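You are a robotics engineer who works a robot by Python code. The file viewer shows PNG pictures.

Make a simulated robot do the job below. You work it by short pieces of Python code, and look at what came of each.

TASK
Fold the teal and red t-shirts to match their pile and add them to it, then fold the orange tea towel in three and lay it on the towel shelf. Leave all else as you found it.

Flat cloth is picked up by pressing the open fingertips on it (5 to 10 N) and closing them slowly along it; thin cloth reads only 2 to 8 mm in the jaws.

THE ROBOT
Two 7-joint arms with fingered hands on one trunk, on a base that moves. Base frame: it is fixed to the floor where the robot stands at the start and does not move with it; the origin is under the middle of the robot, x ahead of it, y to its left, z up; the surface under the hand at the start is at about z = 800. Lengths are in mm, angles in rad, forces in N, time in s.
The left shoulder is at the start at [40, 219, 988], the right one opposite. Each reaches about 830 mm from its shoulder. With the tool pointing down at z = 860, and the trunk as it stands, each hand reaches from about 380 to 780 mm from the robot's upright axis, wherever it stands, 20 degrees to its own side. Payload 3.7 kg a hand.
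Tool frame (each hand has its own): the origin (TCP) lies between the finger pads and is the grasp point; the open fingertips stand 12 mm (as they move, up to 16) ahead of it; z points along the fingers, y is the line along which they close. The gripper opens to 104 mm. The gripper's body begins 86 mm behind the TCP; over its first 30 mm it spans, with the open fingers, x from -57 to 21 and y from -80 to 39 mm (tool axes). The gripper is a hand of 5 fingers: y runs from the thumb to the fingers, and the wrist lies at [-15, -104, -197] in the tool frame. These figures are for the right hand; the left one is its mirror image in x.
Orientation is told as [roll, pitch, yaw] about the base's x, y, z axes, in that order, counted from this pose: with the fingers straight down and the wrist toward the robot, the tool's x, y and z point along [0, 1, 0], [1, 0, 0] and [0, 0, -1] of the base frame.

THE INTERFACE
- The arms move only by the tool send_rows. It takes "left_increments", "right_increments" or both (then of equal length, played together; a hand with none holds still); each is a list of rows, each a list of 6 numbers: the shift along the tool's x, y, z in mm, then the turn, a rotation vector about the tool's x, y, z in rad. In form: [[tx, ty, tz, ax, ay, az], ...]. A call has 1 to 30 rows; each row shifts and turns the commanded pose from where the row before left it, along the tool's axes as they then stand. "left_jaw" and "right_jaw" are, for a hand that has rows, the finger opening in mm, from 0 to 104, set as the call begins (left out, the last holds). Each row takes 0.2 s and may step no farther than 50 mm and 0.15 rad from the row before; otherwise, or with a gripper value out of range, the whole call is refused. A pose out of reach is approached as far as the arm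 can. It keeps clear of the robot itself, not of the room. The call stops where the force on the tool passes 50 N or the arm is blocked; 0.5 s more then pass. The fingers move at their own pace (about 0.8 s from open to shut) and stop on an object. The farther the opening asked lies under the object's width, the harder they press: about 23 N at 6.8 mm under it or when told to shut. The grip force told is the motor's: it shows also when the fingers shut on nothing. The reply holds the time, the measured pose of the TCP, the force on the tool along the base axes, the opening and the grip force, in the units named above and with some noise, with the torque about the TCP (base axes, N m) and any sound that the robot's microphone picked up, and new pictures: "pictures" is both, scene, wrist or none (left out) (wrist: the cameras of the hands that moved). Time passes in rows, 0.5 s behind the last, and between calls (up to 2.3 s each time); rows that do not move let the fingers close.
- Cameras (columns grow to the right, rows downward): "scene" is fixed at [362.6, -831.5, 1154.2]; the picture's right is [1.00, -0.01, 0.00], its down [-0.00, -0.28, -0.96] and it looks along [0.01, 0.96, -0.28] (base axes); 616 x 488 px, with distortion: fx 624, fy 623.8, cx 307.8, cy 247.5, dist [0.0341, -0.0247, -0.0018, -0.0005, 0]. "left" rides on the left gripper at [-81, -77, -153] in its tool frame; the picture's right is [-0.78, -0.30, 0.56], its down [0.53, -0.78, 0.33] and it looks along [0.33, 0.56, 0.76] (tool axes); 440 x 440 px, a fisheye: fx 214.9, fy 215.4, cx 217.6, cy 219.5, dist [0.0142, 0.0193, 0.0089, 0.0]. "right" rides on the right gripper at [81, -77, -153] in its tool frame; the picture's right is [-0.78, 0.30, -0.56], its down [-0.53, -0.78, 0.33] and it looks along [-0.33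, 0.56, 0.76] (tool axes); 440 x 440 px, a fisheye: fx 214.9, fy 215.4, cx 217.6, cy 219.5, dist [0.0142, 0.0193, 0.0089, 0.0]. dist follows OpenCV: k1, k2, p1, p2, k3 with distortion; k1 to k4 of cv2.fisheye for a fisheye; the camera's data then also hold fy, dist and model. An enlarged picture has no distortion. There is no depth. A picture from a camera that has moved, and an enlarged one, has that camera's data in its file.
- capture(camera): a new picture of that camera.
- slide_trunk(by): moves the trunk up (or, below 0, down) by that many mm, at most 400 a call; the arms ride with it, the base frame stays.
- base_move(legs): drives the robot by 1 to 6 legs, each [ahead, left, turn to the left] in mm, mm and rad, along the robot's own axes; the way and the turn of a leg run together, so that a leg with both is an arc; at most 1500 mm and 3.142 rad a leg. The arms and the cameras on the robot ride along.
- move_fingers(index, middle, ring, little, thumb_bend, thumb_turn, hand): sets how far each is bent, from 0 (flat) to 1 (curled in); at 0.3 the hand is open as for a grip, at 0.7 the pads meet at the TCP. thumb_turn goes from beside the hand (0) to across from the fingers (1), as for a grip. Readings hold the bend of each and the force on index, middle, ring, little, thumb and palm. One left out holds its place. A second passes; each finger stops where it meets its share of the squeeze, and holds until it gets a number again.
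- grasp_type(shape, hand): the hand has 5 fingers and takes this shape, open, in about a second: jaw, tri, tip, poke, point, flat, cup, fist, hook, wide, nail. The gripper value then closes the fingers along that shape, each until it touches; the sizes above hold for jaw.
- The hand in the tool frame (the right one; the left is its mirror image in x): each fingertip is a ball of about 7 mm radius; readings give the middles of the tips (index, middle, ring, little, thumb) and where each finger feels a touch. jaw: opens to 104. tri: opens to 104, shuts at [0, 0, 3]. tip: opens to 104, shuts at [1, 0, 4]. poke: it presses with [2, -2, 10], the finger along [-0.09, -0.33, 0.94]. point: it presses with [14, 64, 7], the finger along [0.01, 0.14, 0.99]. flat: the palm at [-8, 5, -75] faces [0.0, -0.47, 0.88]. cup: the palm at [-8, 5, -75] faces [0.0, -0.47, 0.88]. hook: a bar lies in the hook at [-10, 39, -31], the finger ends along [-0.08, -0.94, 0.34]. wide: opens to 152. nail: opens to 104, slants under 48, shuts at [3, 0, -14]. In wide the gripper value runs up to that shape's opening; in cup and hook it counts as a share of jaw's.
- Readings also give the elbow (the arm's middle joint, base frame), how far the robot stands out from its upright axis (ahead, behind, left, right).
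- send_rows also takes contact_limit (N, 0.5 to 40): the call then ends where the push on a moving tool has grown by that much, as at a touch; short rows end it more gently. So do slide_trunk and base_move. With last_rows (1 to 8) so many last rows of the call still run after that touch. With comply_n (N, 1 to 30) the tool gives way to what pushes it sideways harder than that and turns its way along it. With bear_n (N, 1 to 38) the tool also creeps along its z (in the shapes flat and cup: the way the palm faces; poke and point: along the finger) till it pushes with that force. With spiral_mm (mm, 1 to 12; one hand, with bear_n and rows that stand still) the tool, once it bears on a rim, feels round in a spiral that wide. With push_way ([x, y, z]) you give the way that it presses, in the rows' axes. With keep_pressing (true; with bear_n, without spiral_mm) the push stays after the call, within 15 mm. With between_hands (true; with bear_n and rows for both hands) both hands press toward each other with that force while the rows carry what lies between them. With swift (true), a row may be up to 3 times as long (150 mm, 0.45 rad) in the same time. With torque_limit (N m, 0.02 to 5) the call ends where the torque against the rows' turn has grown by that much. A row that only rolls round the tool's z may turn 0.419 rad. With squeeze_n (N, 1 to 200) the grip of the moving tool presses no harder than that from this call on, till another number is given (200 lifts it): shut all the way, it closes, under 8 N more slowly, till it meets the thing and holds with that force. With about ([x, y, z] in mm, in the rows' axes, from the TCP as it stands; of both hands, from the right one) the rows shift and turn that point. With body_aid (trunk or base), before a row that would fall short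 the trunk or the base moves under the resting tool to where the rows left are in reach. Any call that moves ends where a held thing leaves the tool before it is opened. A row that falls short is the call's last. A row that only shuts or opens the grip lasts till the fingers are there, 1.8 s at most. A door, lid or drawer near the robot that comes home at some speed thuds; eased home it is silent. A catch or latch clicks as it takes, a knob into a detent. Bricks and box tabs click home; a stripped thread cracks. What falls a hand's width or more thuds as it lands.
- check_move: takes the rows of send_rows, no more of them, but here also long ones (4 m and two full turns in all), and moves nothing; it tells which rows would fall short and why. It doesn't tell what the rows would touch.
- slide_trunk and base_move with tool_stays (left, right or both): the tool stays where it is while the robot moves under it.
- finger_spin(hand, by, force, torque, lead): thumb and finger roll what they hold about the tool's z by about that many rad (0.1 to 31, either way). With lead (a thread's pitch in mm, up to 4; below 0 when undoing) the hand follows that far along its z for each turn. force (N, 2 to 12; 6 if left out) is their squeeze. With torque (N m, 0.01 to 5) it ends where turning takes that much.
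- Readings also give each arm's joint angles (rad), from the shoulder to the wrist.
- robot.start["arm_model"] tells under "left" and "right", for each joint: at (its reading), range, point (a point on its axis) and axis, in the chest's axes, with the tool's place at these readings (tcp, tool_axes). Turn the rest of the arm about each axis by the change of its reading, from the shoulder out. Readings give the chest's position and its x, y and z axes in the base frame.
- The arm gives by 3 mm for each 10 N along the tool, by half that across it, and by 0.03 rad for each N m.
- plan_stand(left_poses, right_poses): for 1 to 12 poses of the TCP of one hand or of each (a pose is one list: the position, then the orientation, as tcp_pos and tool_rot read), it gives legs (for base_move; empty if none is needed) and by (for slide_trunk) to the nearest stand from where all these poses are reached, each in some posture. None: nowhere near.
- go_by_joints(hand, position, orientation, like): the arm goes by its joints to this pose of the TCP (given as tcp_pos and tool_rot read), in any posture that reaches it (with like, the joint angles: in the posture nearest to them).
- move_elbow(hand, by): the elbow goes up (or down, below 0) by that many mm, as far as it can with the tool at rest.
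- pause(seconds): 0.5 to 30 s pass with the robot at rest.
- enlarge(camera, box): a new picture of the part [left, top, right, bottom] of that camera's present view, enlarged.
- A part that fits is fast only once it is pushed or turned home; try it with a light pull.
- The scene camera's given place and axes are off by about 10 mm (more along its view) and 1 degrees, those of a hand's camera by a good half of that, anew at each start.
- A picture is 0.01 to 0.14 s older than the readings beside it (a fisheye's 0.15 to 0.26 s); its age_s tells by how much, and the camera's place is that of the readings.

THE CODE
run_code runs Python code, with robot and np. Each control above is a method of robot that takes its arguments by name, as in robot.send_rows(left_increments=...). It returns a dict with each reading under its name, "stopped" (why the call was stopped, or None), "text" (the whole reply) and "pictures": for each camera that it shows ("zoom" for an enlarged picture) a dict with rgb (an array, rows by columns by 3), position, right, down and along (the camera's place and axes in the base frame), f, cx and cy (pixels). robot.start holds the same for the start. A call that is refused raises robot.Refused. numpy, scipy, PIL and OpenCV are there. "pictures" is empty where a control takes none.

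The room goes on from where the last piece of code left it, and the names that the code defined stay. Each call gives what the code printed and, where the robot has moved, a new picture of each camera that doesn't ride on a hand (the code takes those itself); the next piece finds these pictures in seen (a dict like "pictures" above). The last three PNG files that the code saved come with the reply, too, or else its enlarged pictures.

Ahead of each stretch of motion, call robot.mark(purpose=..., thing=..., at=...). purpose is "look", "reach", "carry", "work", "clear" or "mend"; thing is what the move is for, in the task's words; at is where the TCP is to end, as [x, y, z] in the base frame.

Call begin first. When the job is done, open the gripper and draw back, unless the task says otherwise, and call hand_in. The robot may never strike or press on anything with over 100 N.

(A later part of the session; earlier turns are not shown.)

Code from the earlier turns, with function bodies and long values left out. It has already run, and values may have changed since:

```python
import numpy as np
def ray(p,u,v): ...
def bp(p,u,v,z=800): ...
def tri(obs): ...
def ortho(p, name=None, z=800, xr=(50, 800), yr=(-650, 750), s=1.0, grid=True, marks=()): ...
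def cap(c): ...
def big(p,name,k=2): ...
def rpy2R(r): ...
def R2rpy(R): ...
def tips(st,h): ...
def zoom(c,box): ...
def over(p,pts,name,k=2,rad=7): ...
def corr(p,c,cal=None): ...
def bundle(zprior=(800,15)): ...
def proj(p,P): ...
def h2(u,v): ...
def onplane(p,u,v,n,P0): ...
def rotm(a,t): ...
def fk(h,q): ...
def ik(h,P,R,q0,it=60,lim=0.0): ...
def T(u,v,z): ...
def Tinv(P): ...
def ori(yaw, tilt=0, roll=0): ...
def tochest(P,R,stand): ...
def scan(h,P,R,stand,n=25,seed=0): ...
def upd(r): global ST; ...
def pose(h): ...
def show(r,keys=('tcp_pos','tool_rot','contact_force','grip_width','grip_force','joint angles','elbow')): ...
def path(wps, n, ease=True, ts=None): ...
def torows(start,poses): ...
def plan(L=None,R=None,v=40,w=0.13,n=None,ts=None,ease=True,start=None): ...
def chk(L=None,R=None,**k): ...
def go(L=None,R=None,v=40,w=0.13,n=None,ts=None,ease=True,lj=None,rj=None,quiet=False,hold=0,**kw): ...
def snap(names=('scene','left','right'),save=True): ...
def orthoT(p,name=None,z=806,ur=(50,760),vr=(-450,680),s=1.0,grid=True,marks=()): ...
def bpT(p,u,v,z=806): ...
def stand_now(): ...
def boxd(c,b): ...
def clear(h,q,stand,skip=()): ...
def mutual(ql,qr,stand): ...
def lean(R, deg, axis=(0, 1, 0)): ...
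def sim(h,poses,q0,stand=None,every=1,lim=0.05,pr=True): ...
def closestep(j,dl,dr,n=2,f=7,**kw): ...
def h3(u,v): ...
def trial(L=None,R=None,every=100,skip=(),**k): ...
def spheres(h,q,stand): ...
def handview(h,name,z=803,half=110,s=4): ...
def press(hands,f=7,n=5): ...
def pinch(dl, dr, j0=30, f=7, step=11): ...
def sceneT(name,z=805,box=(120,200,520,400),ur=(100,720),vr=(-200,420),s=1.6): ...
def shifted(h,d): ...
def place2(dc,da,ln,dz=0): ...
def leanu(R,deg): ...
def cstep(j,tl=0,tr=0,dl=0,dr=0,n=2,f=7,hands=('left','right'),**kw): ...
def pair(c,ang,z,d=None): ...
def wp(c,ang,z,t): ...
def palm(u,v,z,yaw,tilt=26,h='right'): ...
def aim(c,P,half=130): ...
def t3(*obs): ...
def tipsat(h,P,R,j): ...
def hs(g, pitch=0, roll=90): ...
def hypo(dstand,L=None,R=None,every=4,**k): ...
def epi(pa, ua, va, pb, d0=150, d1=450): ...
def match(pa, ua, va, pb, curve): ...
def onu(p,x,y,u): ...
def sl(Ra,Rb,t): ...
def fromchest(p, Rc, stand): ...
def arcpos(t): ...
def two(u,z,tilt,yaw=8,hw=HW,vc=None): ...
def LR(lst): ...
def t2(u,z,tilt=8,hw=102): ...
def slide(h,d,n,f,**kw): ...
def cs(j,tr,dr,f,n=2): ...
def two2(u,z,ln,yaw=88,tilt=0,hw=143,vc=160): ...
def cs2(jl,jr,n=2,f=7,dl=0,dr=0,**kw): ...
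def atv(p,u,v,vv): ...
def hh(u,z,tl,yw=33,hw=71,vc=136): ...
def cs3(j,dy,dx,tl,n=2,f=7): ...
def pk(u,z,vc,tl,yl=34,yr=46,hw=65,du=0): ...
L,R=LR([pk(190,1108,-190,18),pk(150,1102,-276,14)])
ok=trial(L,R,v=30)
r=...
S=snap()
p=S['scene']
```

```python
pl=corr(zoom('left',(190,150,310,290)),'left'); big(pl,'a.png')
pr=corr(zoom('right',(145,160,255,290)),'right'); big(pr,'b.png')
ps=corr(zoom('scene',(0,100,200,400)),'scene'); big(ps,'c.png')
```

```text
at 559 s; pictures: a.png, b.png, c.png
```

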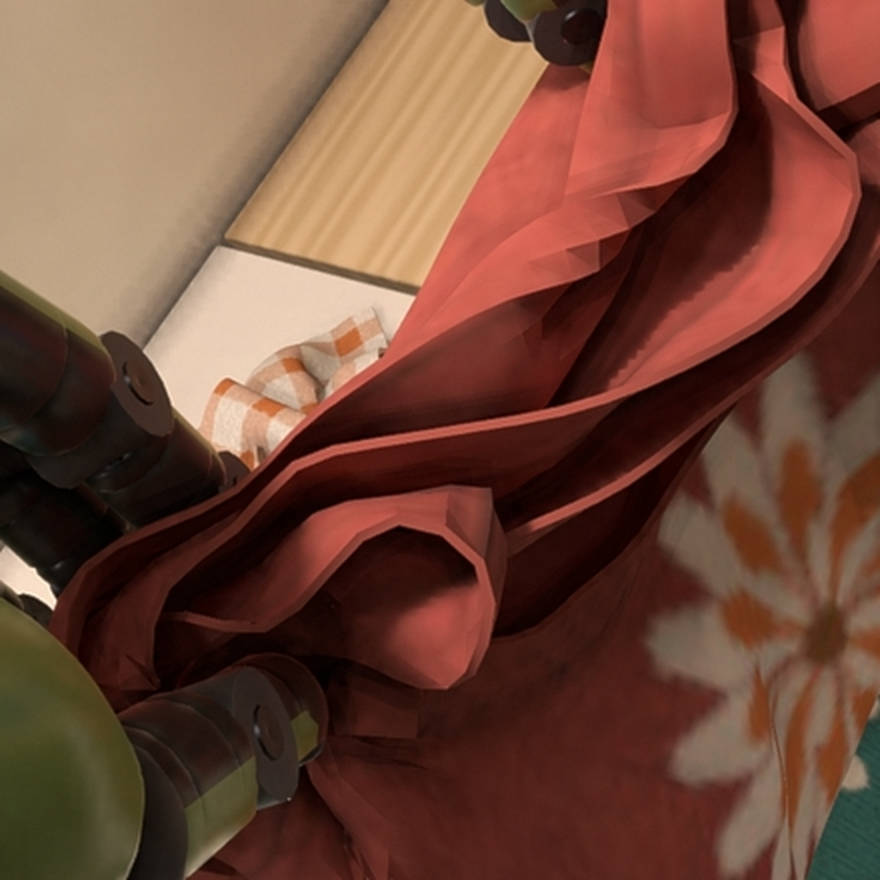

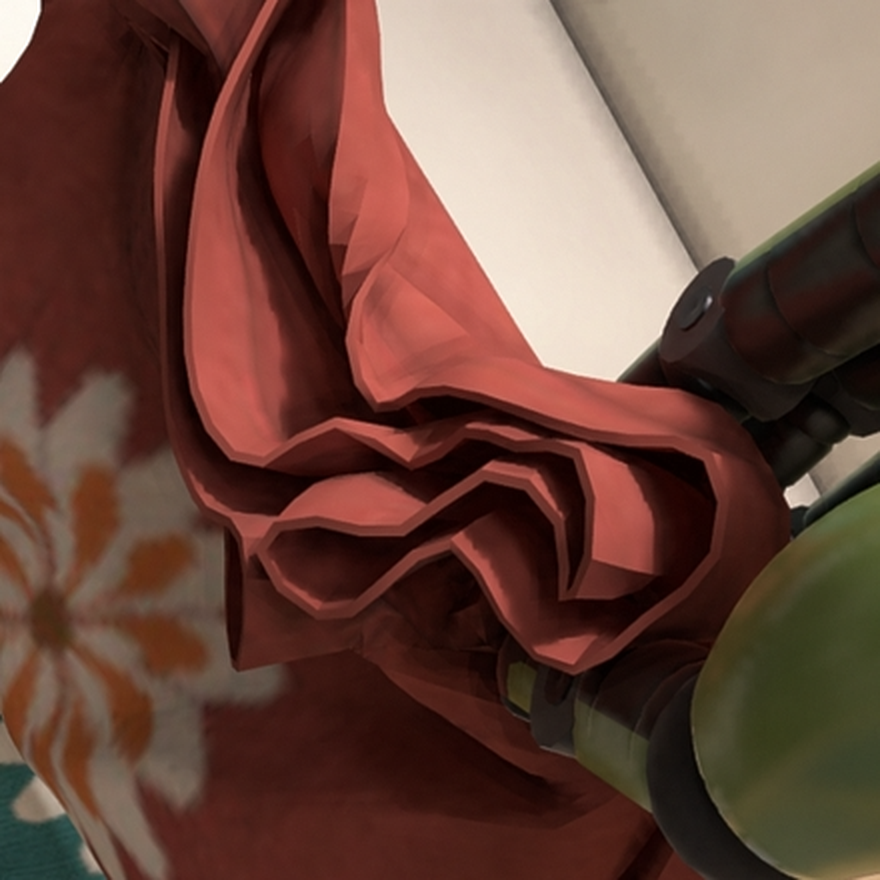

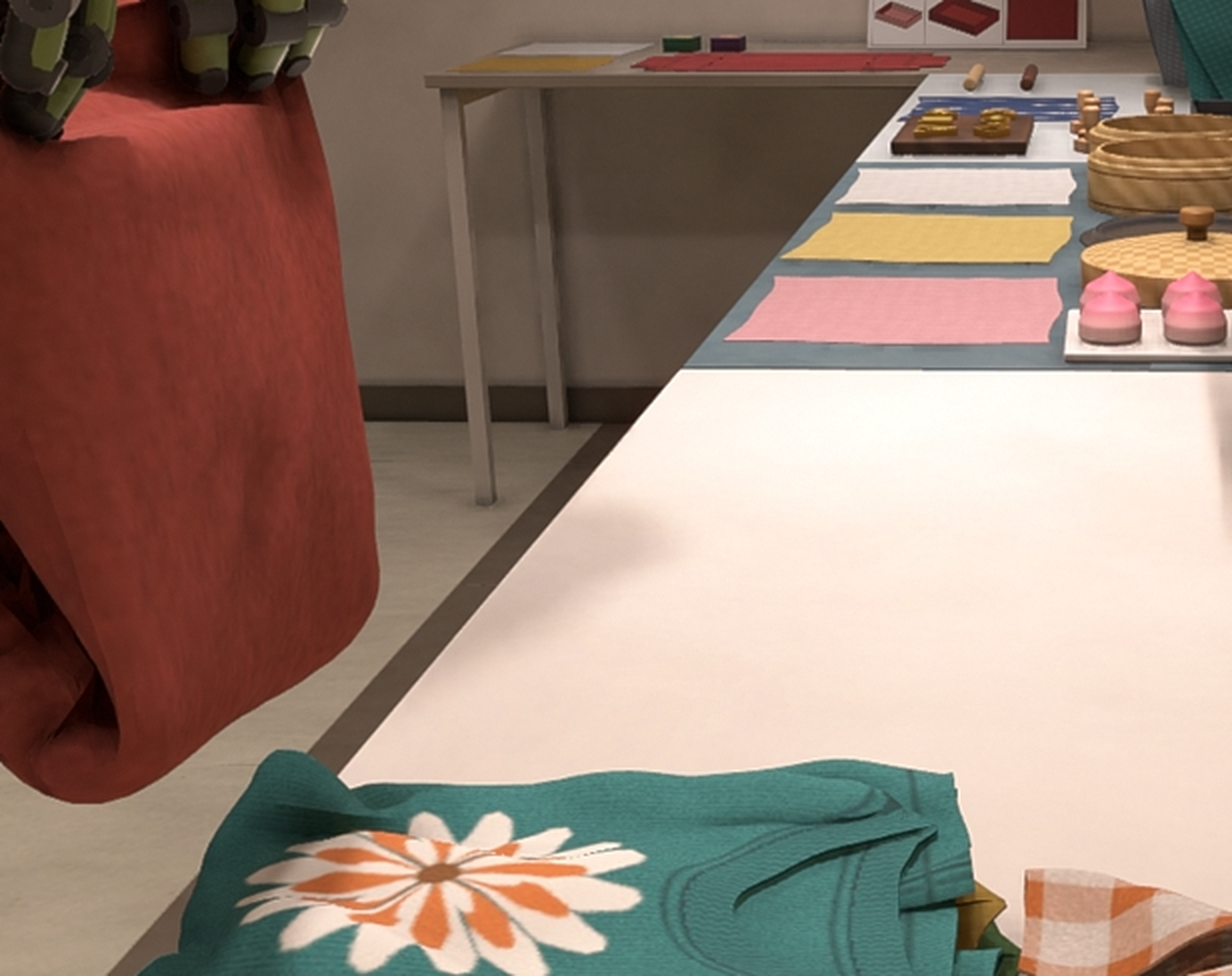

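```python
print('flower',t3((pl,823,637),(pr,48,620)))
print('LB',t3((S['left'],527,531),(S['right'],335,420)))
print('RB',t3((S['left'],571,410),(S['right'],405,548)))
for q in [(205,602),(150,633),(100,670),(45,692)]:
    print(q,[atv(S['scene'],*q,v).tolist() for v in (-190,-250,-310,-380)])
# project candidate points into the hand cameras
for P in [(170,-180,915),(170,-200,910),(175,-372,940),(180,-390,945)]:
    print(P,[np.round(np.array(proj(S[c],T(*P)))*2).tolist() for c in ('left','right','scene')])
```

```text
flower (array([ 144.5, -285.6,  976.1]), [[-3.0, -2.0], [-4.0, 1.0]])
LB (array([ 113.2, -219.5, 1008.5]), [[-2.0, -2.0], [-2.0, 0.0]])
RB (array([ 167.7, -396.8,  959.9]), [[-2.0, -1.0], [-3.0, 1.0]])
(205, 602) [[166.2, -190.0, 904.5], [190.6, -250.0, 928.8], [215.1, -310.0, 953.2], [243.6, -380.0, 981.5]]
(150, 633) [[133.8, -190.0, 885.8], [161.3, -250.0, 911.9], [188.9, -310.0, 938.0], [221.0, -380.0, 968.5]]
(100, 670) [[103.1, -190.0, 863.1], [133.6, -250.0, 891.4], [164.1, -310.0, 919.7], [199.7, -380.0, 952.7]]
(45, 692) [[70.2, -190.0, 849.2], [103.9, -250.0, 878.9], [137.5, -310.0, 908.5], [176.8, -380.0, 943.0]]
(170, -180, 915) [[498.0, 543.0], [342.0, 430.0], [216.0, 577.0]]
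(170, -200, 910) [[507.0, 532.0], [344.0, 441.0], [203.0, 599.0]]
(175, -372, 940) [[556.0, 427.0], [390.0, 532.0], [50.0, 689.0]]
(180, -390, 945) [[557.0, 415.0], [399.0, 542.0], [39.0, 698.0]]
at 559 s; pictures: none, as the robot has not moved
```

```python
def pk2(u,z,vc,tl,ang,yl=32,yr=42,hw=64,d=11):
    a=np.radians(ang) # direction of the packet from fold to hands, 90 = hanging
    return (T(u+d*np.cos(a)-3*np.cos(a),vc+hw,z+d*np.sin(a)),ori(-yl,tl)),(T(u-d*np.cos(a)+3*np.cos(a),vc-hw,z-d*np.sin(a)),ori(yr,tl))
L,R=LR([pk2(138,1075,-275,12,90),pk2(143,1046,-275,10,90),pk2(178,1022,-274,8,78),pk2(228,990,-273,5,58)])
ok=trial(L,R,v=15); print(ok)
if ok[0] and ok[1]>15 and ok[2]>15:
    r=go(L,R,v=15,hold=1)
S=snap()
```

```text
clear {'left': ((176, 'knuckle', 'pile'), 14), 'right': ((157, 'knuckle', 'pile'), 14)} mutual ((59, 'cam', 'cam'), 14) end q {'left': [1.62, 0.04, -1.39, 1.63, 1.01, -1.37, 1.05], 'right': [1.19, 1.32, -0.95, 1.97, 1.66, -1.11, -0.12]}
15 rows; every row is in reach
left fingertips at the last pose, as now bent (base frame): [[223.0, -236.0, 996.0], [231.0, -221.0, 995.0], [237.0, -204.0, 999.0], [247.0, -193.0, 1011.0], [211.0, -223.0, 997.0]]
right fingertips at the last pose, as now bent (base frame): [[206.0, -343.0, 978.0], [214.0, -355.0, 978.0], [221.0, -371.0, 982.0], [230.0, -385.0, 993.0], [194.0, -358.0, 978.0]]
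(True, 157, 59)
t 562.2 stopped: None base [-235.6, -41.1, -0.071] chest [-230.6, -40.0, 1114.0]
  left T [232.0, -210.0, 998.0] tcp_pos=[215.4, -226.1, 997.5] tool_rot=[-0.002, -0.082, -0.635] contact_force=[-1.0, -3.5, -1.1] grip_width=4.6 grip_force=22.0 joint angles=[1.618, 0.038, -1.388, 1.639, 1.004, -1.374, 1.052] elbow=[137.0, 149.6, 1133.6]
  right T [225.0, -339.0, 982.0] tcp_pos=[198.8, -354.6, 981.6] tool_rot=[0.002, -0.083, 0.663] contact_force=[-0.4, 3.1, 0.2] grip_width=4.8 grip_force=22.2 joint angles=[1.222, 1.33, -0.981, 1.97, 1.677, -1.108, -0.124] elbow=[-139.7, -567.7, 1095.4]
   left joints allow a turn about the tool's z of: [2.094, -1.396] | right joints allow a turn about the tool's z of: [3.142, -2.967]
at 562 s; pictures: scene, scene.png, left.png, right.png
```

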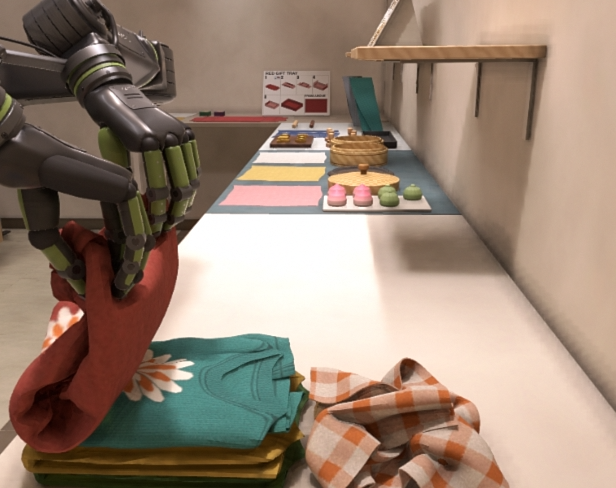

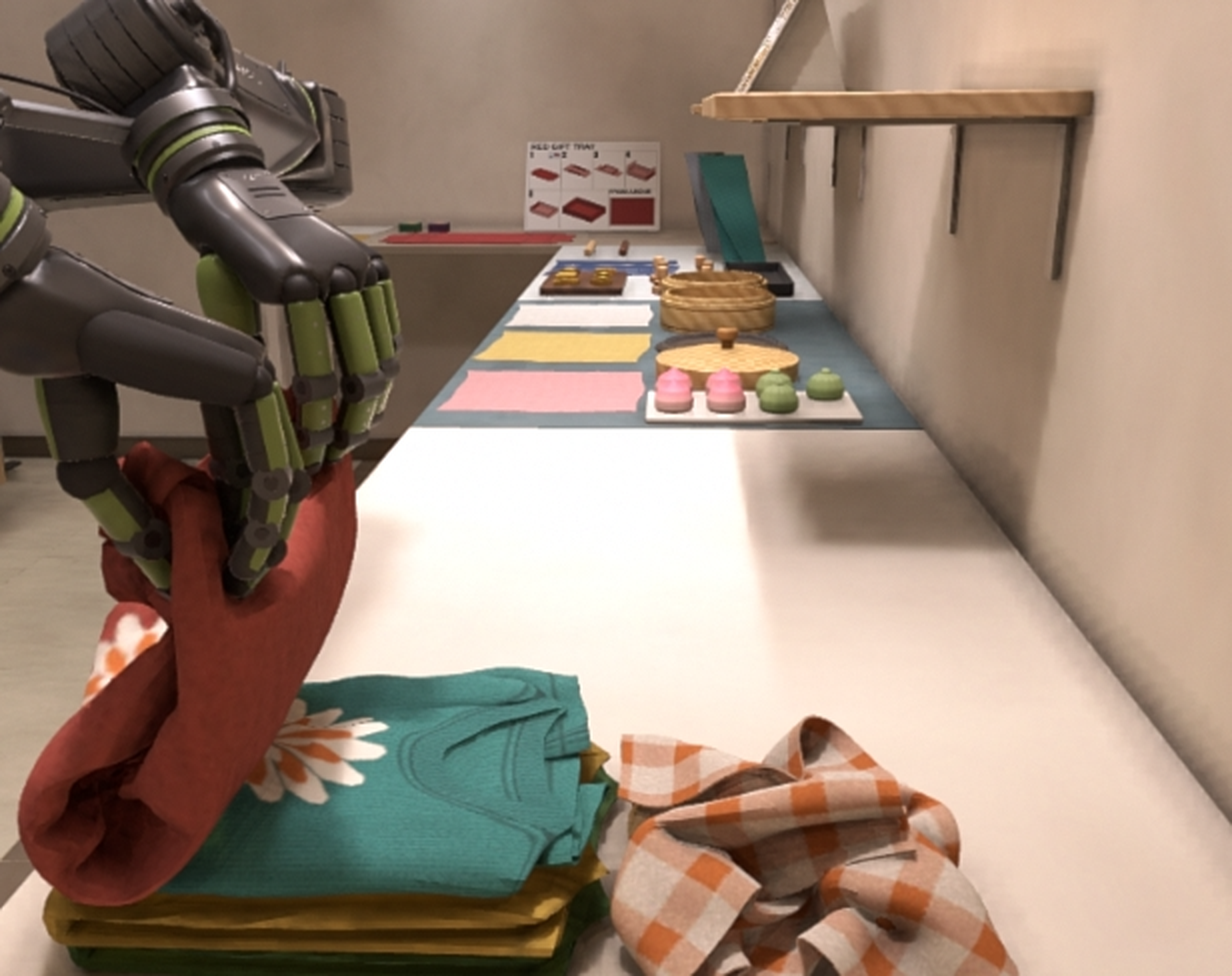

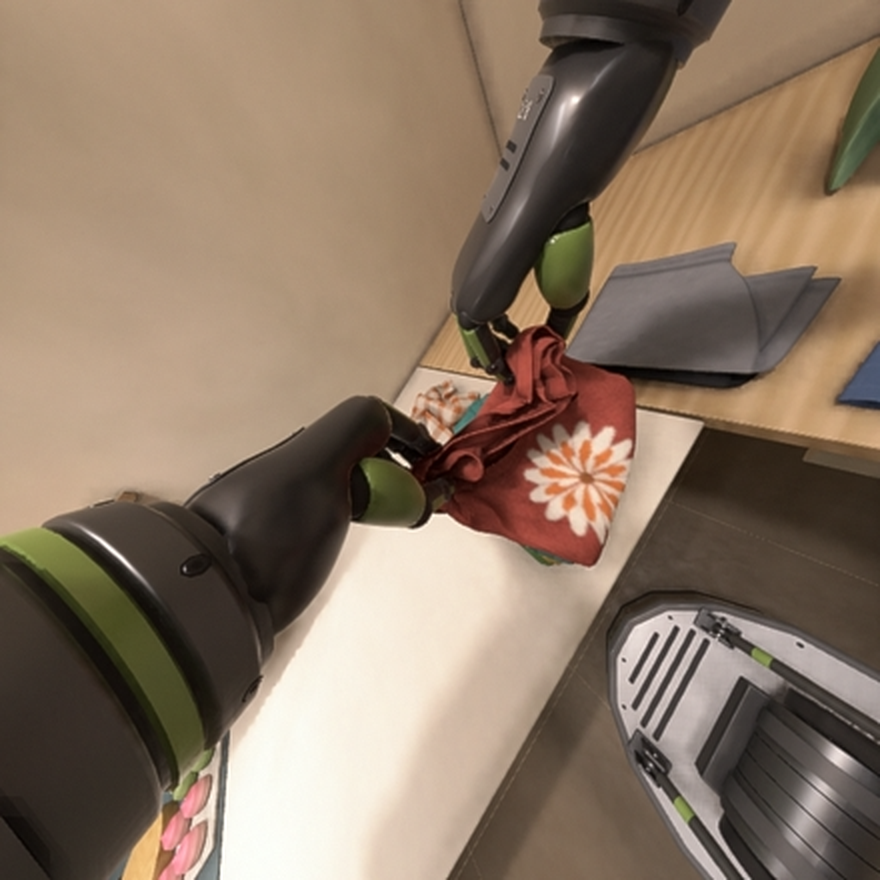

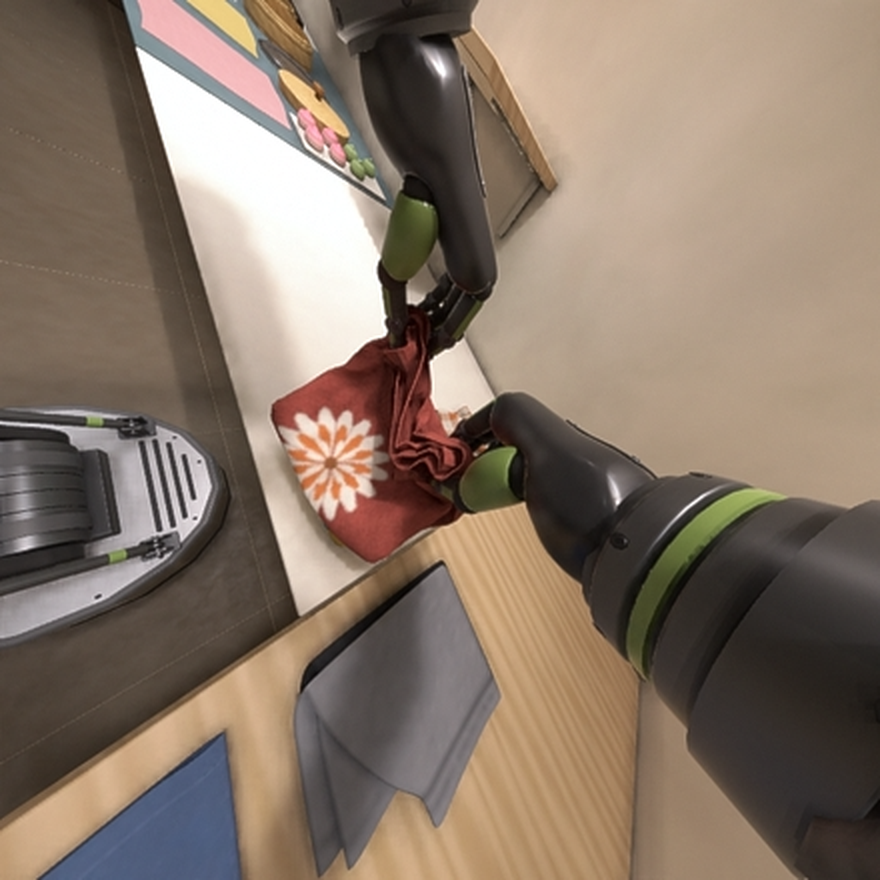

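```python
print('RB',t3((S['left'],630,380),(S['right'],373,559),(S['scene'],30,810)))
print('LB',t3((S['left'],594,563),(S['right'],274,408)))
print('flower',t3((S['left'],585,478),(S['right'],331,463)))
orthoT(S['left'],'a.png',z=880,ur=(80,420),vr=(-450,-100),s=2.4,marks=[(145,-188,0),(145,-378,0),(391,-177,0),(391,-366,0)])
orthoT(S['right'],'b.png',z=880,ur=(80,420),vr=(-450,-100),s=2.4,marks=[(145,-188,0),(145,-378,0),(391,-177,0),(391,-366,0)])
```

```text
RB (array([ 170.2, -392.4,  899.1]), [[0.0, 1.0], [1.0, 0.0], [-1.0, -1.0]])
LB (array([ 126.4, -221.1,  910.5]), [[-0.0, -0.0], [-0.0, -0.0]])
flower (array([ 161.6, -283.8,  898.3]), [[0.0, 0.0], [0.0, -0.0]])
at 562 s; pictures: a.png, b.png
```

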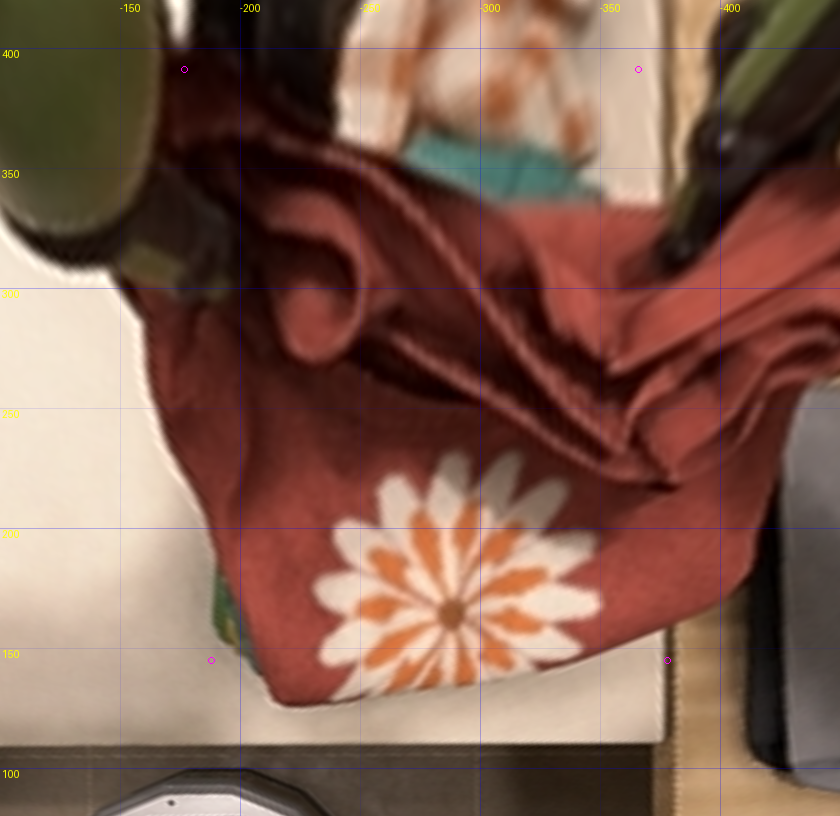

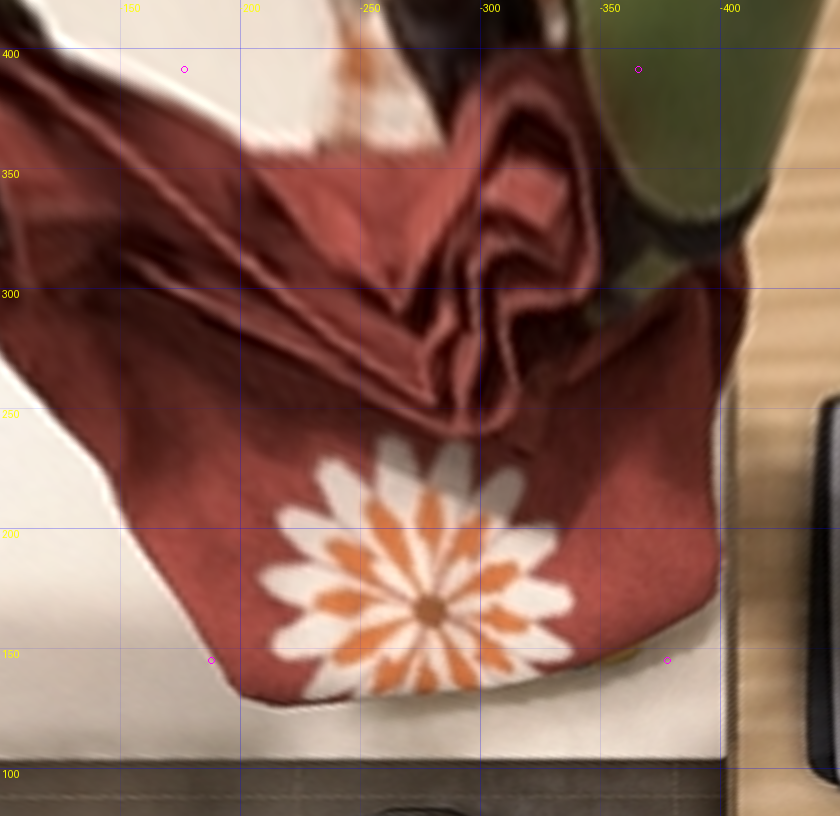

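```python
L=[(T(226,-198,1035),ori(-32,7)),(T(232,-182,1040),ori(-32,7))]
R=[(T(203,-321,1012),ori(42,7)),(T(196,-303,1016),ori(42,7))]
ok=trial(L,R,v=12); print(ok)
if ok[0] and ok[1]>15 and ok[2]>15:
    r=go(L,R,v=12,hold=1)
S=snap(save=False); big(S['scene'],'a.png'); big(S['left'],'b.png'); big(S['right'],'c.png')
```

```text
clear {'left': ((177, 'knuckle', 'pile'), 0), 'right': ((160, 'knuckle', 'pile'), 0)} mutual ((61, 'cam', 'cam'), 0) end q {'left': [1.67, 0.12, -1.33, 1.72, 1.05, -1.41, 1.03], 'right': [1.28, 1.34, -0.94, 2.12, 1.66, -1.14, 0.05]}
8 rows; every row is in reach
left fingertips at the last pose, as now bent (base frame): [[225.0, -209.0, 1039.0], [234.0, -194.0, 1038.0], [239.0, -177.0, 1042.0], [249.0, -165.0, 1054.0], [214.0, -196.0, 1039.0]]
right fingertips at the last pose, as now bent (base frame): [[179.0, -305.0, 1012.0], [189.0, -317.0, 1012.0], [195.0, -333.0, 1016.0], [203.0, -347.0, 1028.0], [167.0, -321.0, 1012.0]]
(True, 160, 61)
t 564.3 stopped: None base [-235.6, -41.1, -0.071] chest [-229.9, -39.8, 1112.5]
  left T [232.0, -182.0, 1042.0] tcp_pos=[218.1, -198.4, 1041.8] tool_rot=[0.003, -0.123, -0.629] contact_force=[-1.3, -2.0, -0.9] grip_width=4.4 grip_force=22.0 joint angles=[1.688, 0.122, -1.332, 1.716, 1.058, -1.407, 1.04] elbow=[135.3, 176.6, 1154.2]
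  right T [197.0, -305.0, 1015.0] tcp_pos=[173.6, -318.3, 1015.0] tool_rot=[-0.002, -0.116, 0.66] contact_force=[0.6, 2.1, 1.1] grip_width=4.7 grip_force=22.4 joint angles=[1.283, 1.333, -0.929, 2.115, 1.66, -1.154, 0.054] elbow=[-140.3, -567.3, 1099.5]
   left joints allow a turn about the tool's z of: [2.269, -1.571] | right joints allow a turn about the tool's z of: [2.967, -3.142]
at 565 s; pictures: scene, a.png, b.png, c.png
```

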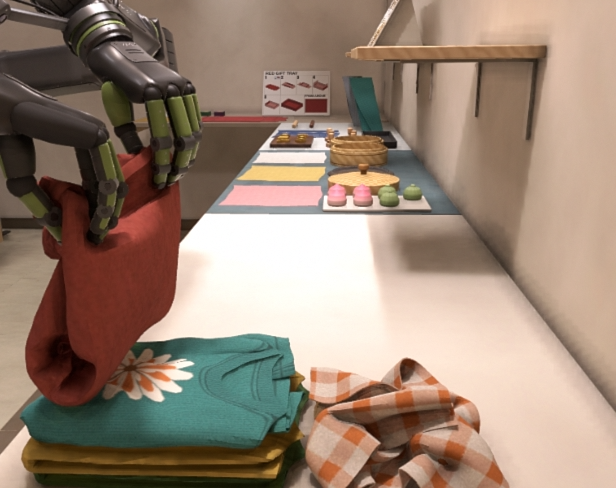

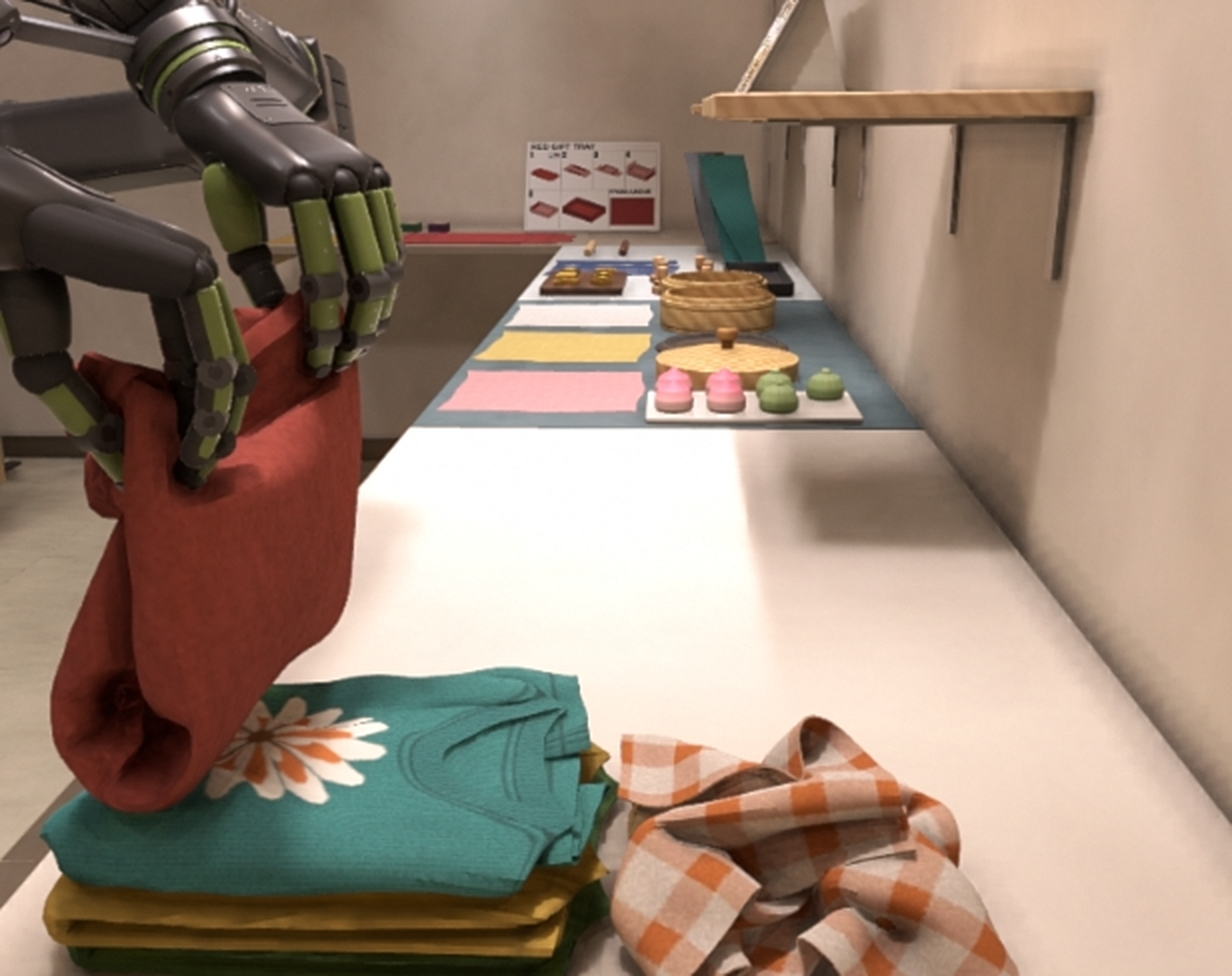

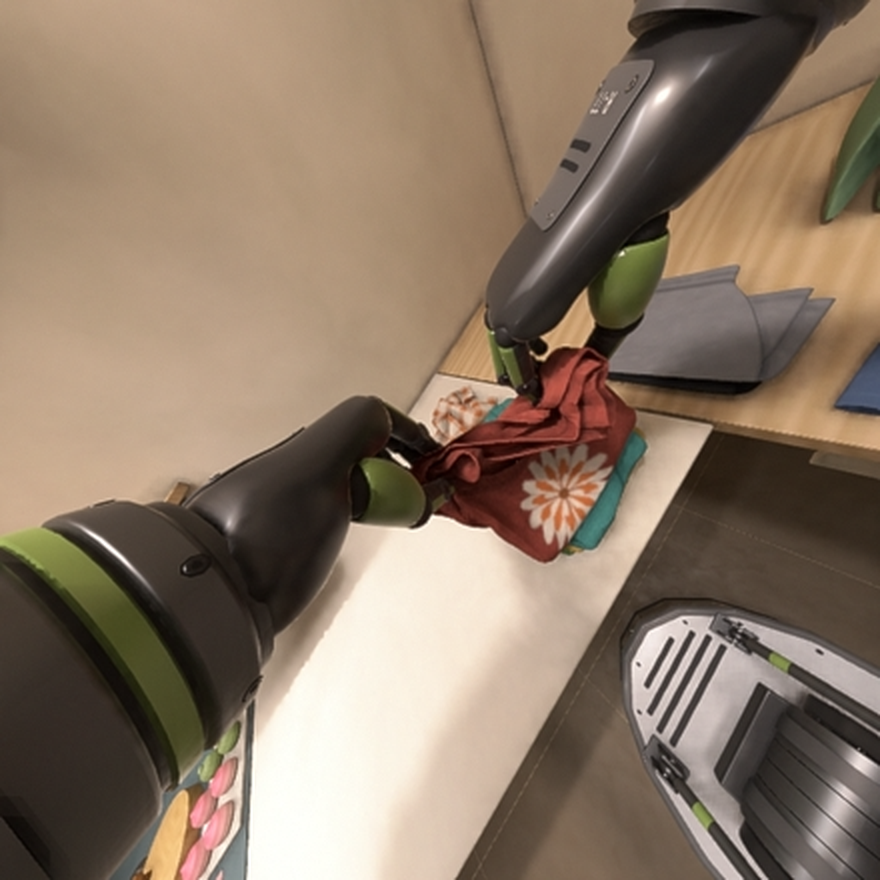

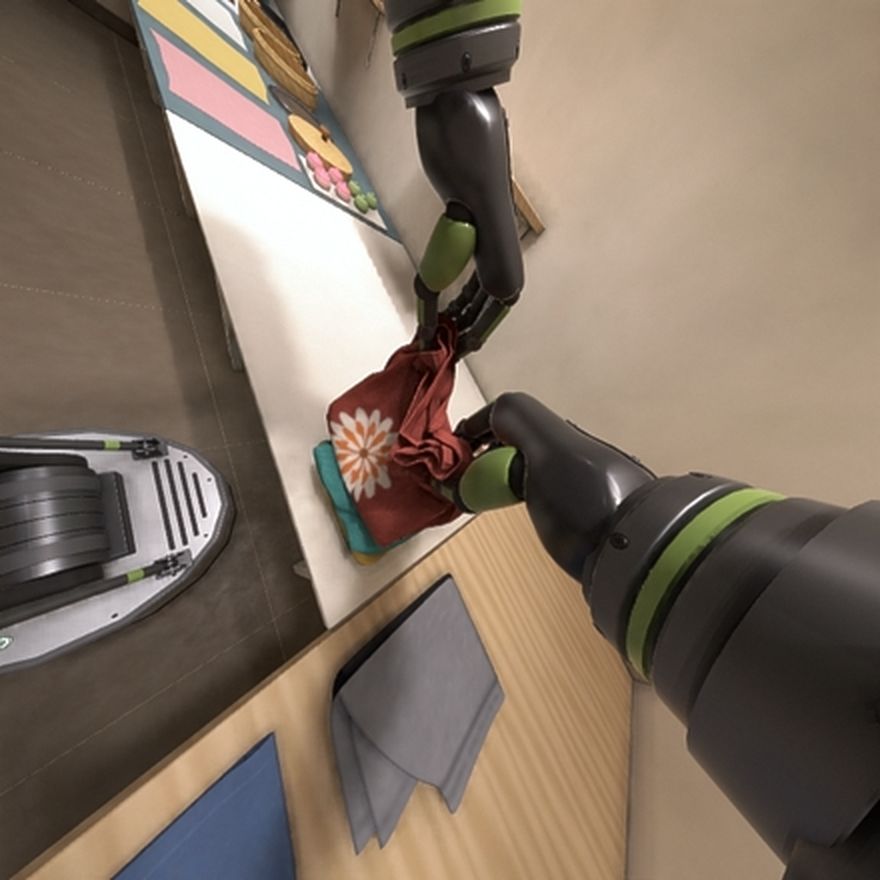

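```python
print('RB',t3((S['left'],632,413),(S['right'],382,547),(S['scene'],58,720)))
print('LB',t3((S['left'],549,560),(S['right'],330,406)))
print('flower',t3((S['left'],564,493),(S['right'],364,453)))
print('teal LB',t3((S['left'],590,548),(S['right'],317,446)),'teal RB',t3((S['left'],645,440),(S['right'],357,550),(S['scene'],43,830)))
orthoT(S['left'],'a.png',z=875,ur=(80,420),vr=(-450,-100),s=2.4,marks=[(145,-188,0),(145,-378,0),(391,-177,0),(391,-366,0)])
orthoT(S['right'],'b.png',z=875,ur=(80,420),vr=(-450,-100),s=2.4,marks=[(145,-188,0),(145,-378,0),(391,-177,0),(391,-366,0)])
```

```text
RB (array([ 163.3, -350.3,  914.8]), [[1.0, 0.0], [1.0, -1.0], [-0.0, 1.0]])
LB (array([ 160.3, -171.4,  918.7]), [[-0.0, -0.0], [-0.0, -0.0]])
flower (array([ 180.9, -239.6,  914.2]), [[-0.0, -0.0], [-0.0, -0.0]])
teal LB (array([ 142.6, -204.2,  875.8]), [[-0.0, -0.0], [-0.0, -0.0]]) teal RB (array([ 150.1, -347.7,  861.9]), [[0.0, 0.0], [-0.0, 1.0], [2.0, -1.0]])
at 565 s; pictures: a.png, b.png
```

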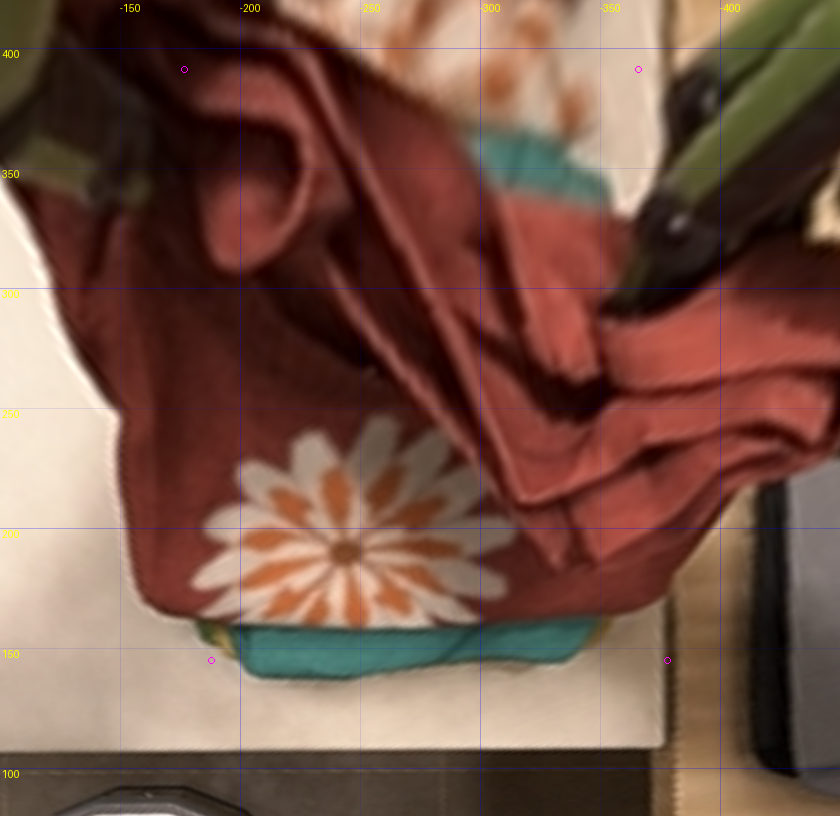

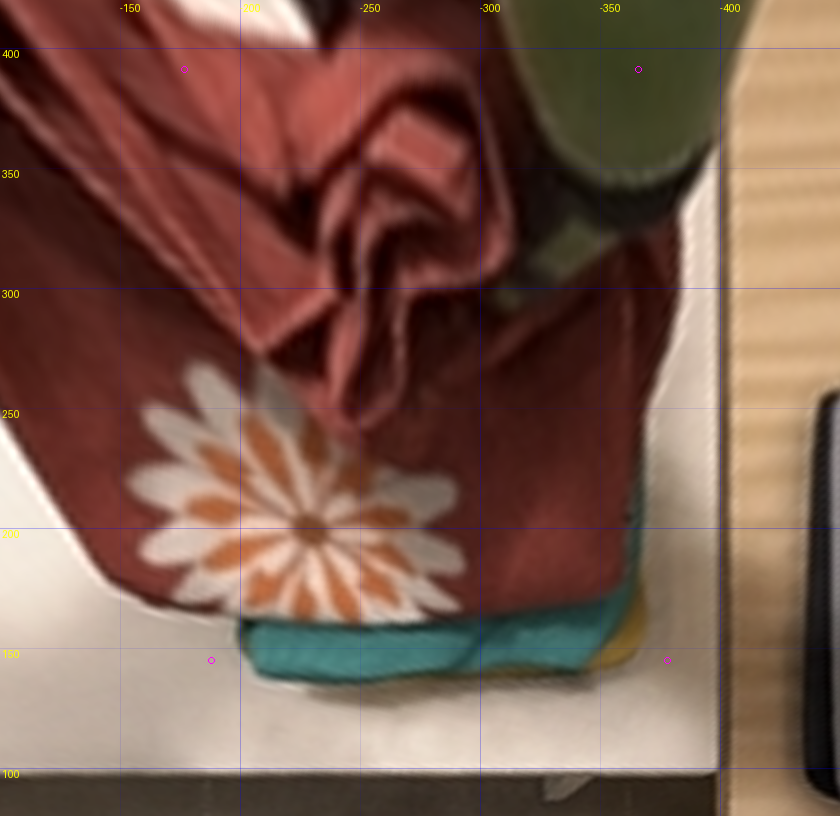

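```python
L=[(T(216,-197,1040),ori(-32,7)),(T(222,-198,1018),ori(-32,6)),(T(262,-197,982),ori(-32,3)),(T(300,-196,948),ori(-32,0))]
R=[(T(182,-320,1014),ori(42,7)),(T(188,-321,994),ori(42,6)),(T(229,-321,966),ori(40,3)),(T(268,-320,942),ori(38,0))]
ok=trial(L,R,v=12); print(ok)
if ok[0] and ok[1]>15 and ok[2]>15:
    r=go(L,R,v=12,hold=1)
S=snap(save=False); big(S['scene'],'a.png')
orthoT(S['left'],'b.png',z=885,ur=(80,420),vr=(-450,-100),s=2.4,marks=[(145,-188,0),(145,-378,0),(391,-177,0),(391,-366,0)])
orthoT(S['right'],'c.png',z=885,ur=(80,420),vr=(-450,-100),s=2.4,marks=[(145,-188,0),(145,-378,0),(391,-177,0),(391,-366,0)])
```

```text
clear {'left': ((96, 'fingers', 'towel'), 17), 'right': ((109, 'fingers', 'towel'), 17)} mutual ((37, 'cam', 'cam'), 17) end q {'left': [1.55, 0.01, -1.44, 1.35, 1.06, -1.23, 0.82], 'right': [1.22, 1.14, -1.05, 1.84, 1.49, -1.16, -0.0]}
18 rows; every row is in reach
left fingertips at the last pose, as now bent (base frame): [[291.0, -229.0, 944.0], [300.0, -214.0, 943.0], [306.0, -197.0, 947.0], [316.0, -186.0, 959.0], [280.0, -215.0, 946.0]]
right fingertips at the last pose, as now bent (base frame): [[251.0, -326.0, 938.0], [258.0, -339.0, 938.0], [264.0, -356.0, 942.0], [272.0, -370.0, 954.0], [237.0, -342.0, 940.0]]
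(True, 96, 37)
t 568.6 stopped: None base [-235.6, -41.1, -0.071] chest [-230.6, -39.3, 1113.7]
  left T [300.0, -197.0, 948.0] tcp_pos=[284.5, -219.0, 948.0] tool_rot=[0.002, -0.005, -0.638] contact_force=[-0.4, -1.5, -0.6] grip_width=4.2 grip_force=22.0 joint angles=[1.546, 0.017, -1.433, 1.356, 1.054, -1.232, 0.815] elbow=[138.1, 140.2, 1109.1]
  right T [268.0, -320.0, 942.0] tcp_pos=[243.3, -339.1, 942.2] tool_rot=[0.001, -0.01, 0.585] contact_force=[0.3, 1.3, 0.3] grip_width=3.2 grip_force=22.5 joint angles=[1.237, 1.145, -1.063, 1.852, 1.487, -1.148, 0.007] elbow=[-85.8, -548.7, 1076.8]
   left joints allow a turn about the tool's z of: [1.396, -1.222] | right joints allow a turn about the tool's z of: [2.967, -2.793]
at 569 s; pictures: scene, a.png, b.png, c.png
```

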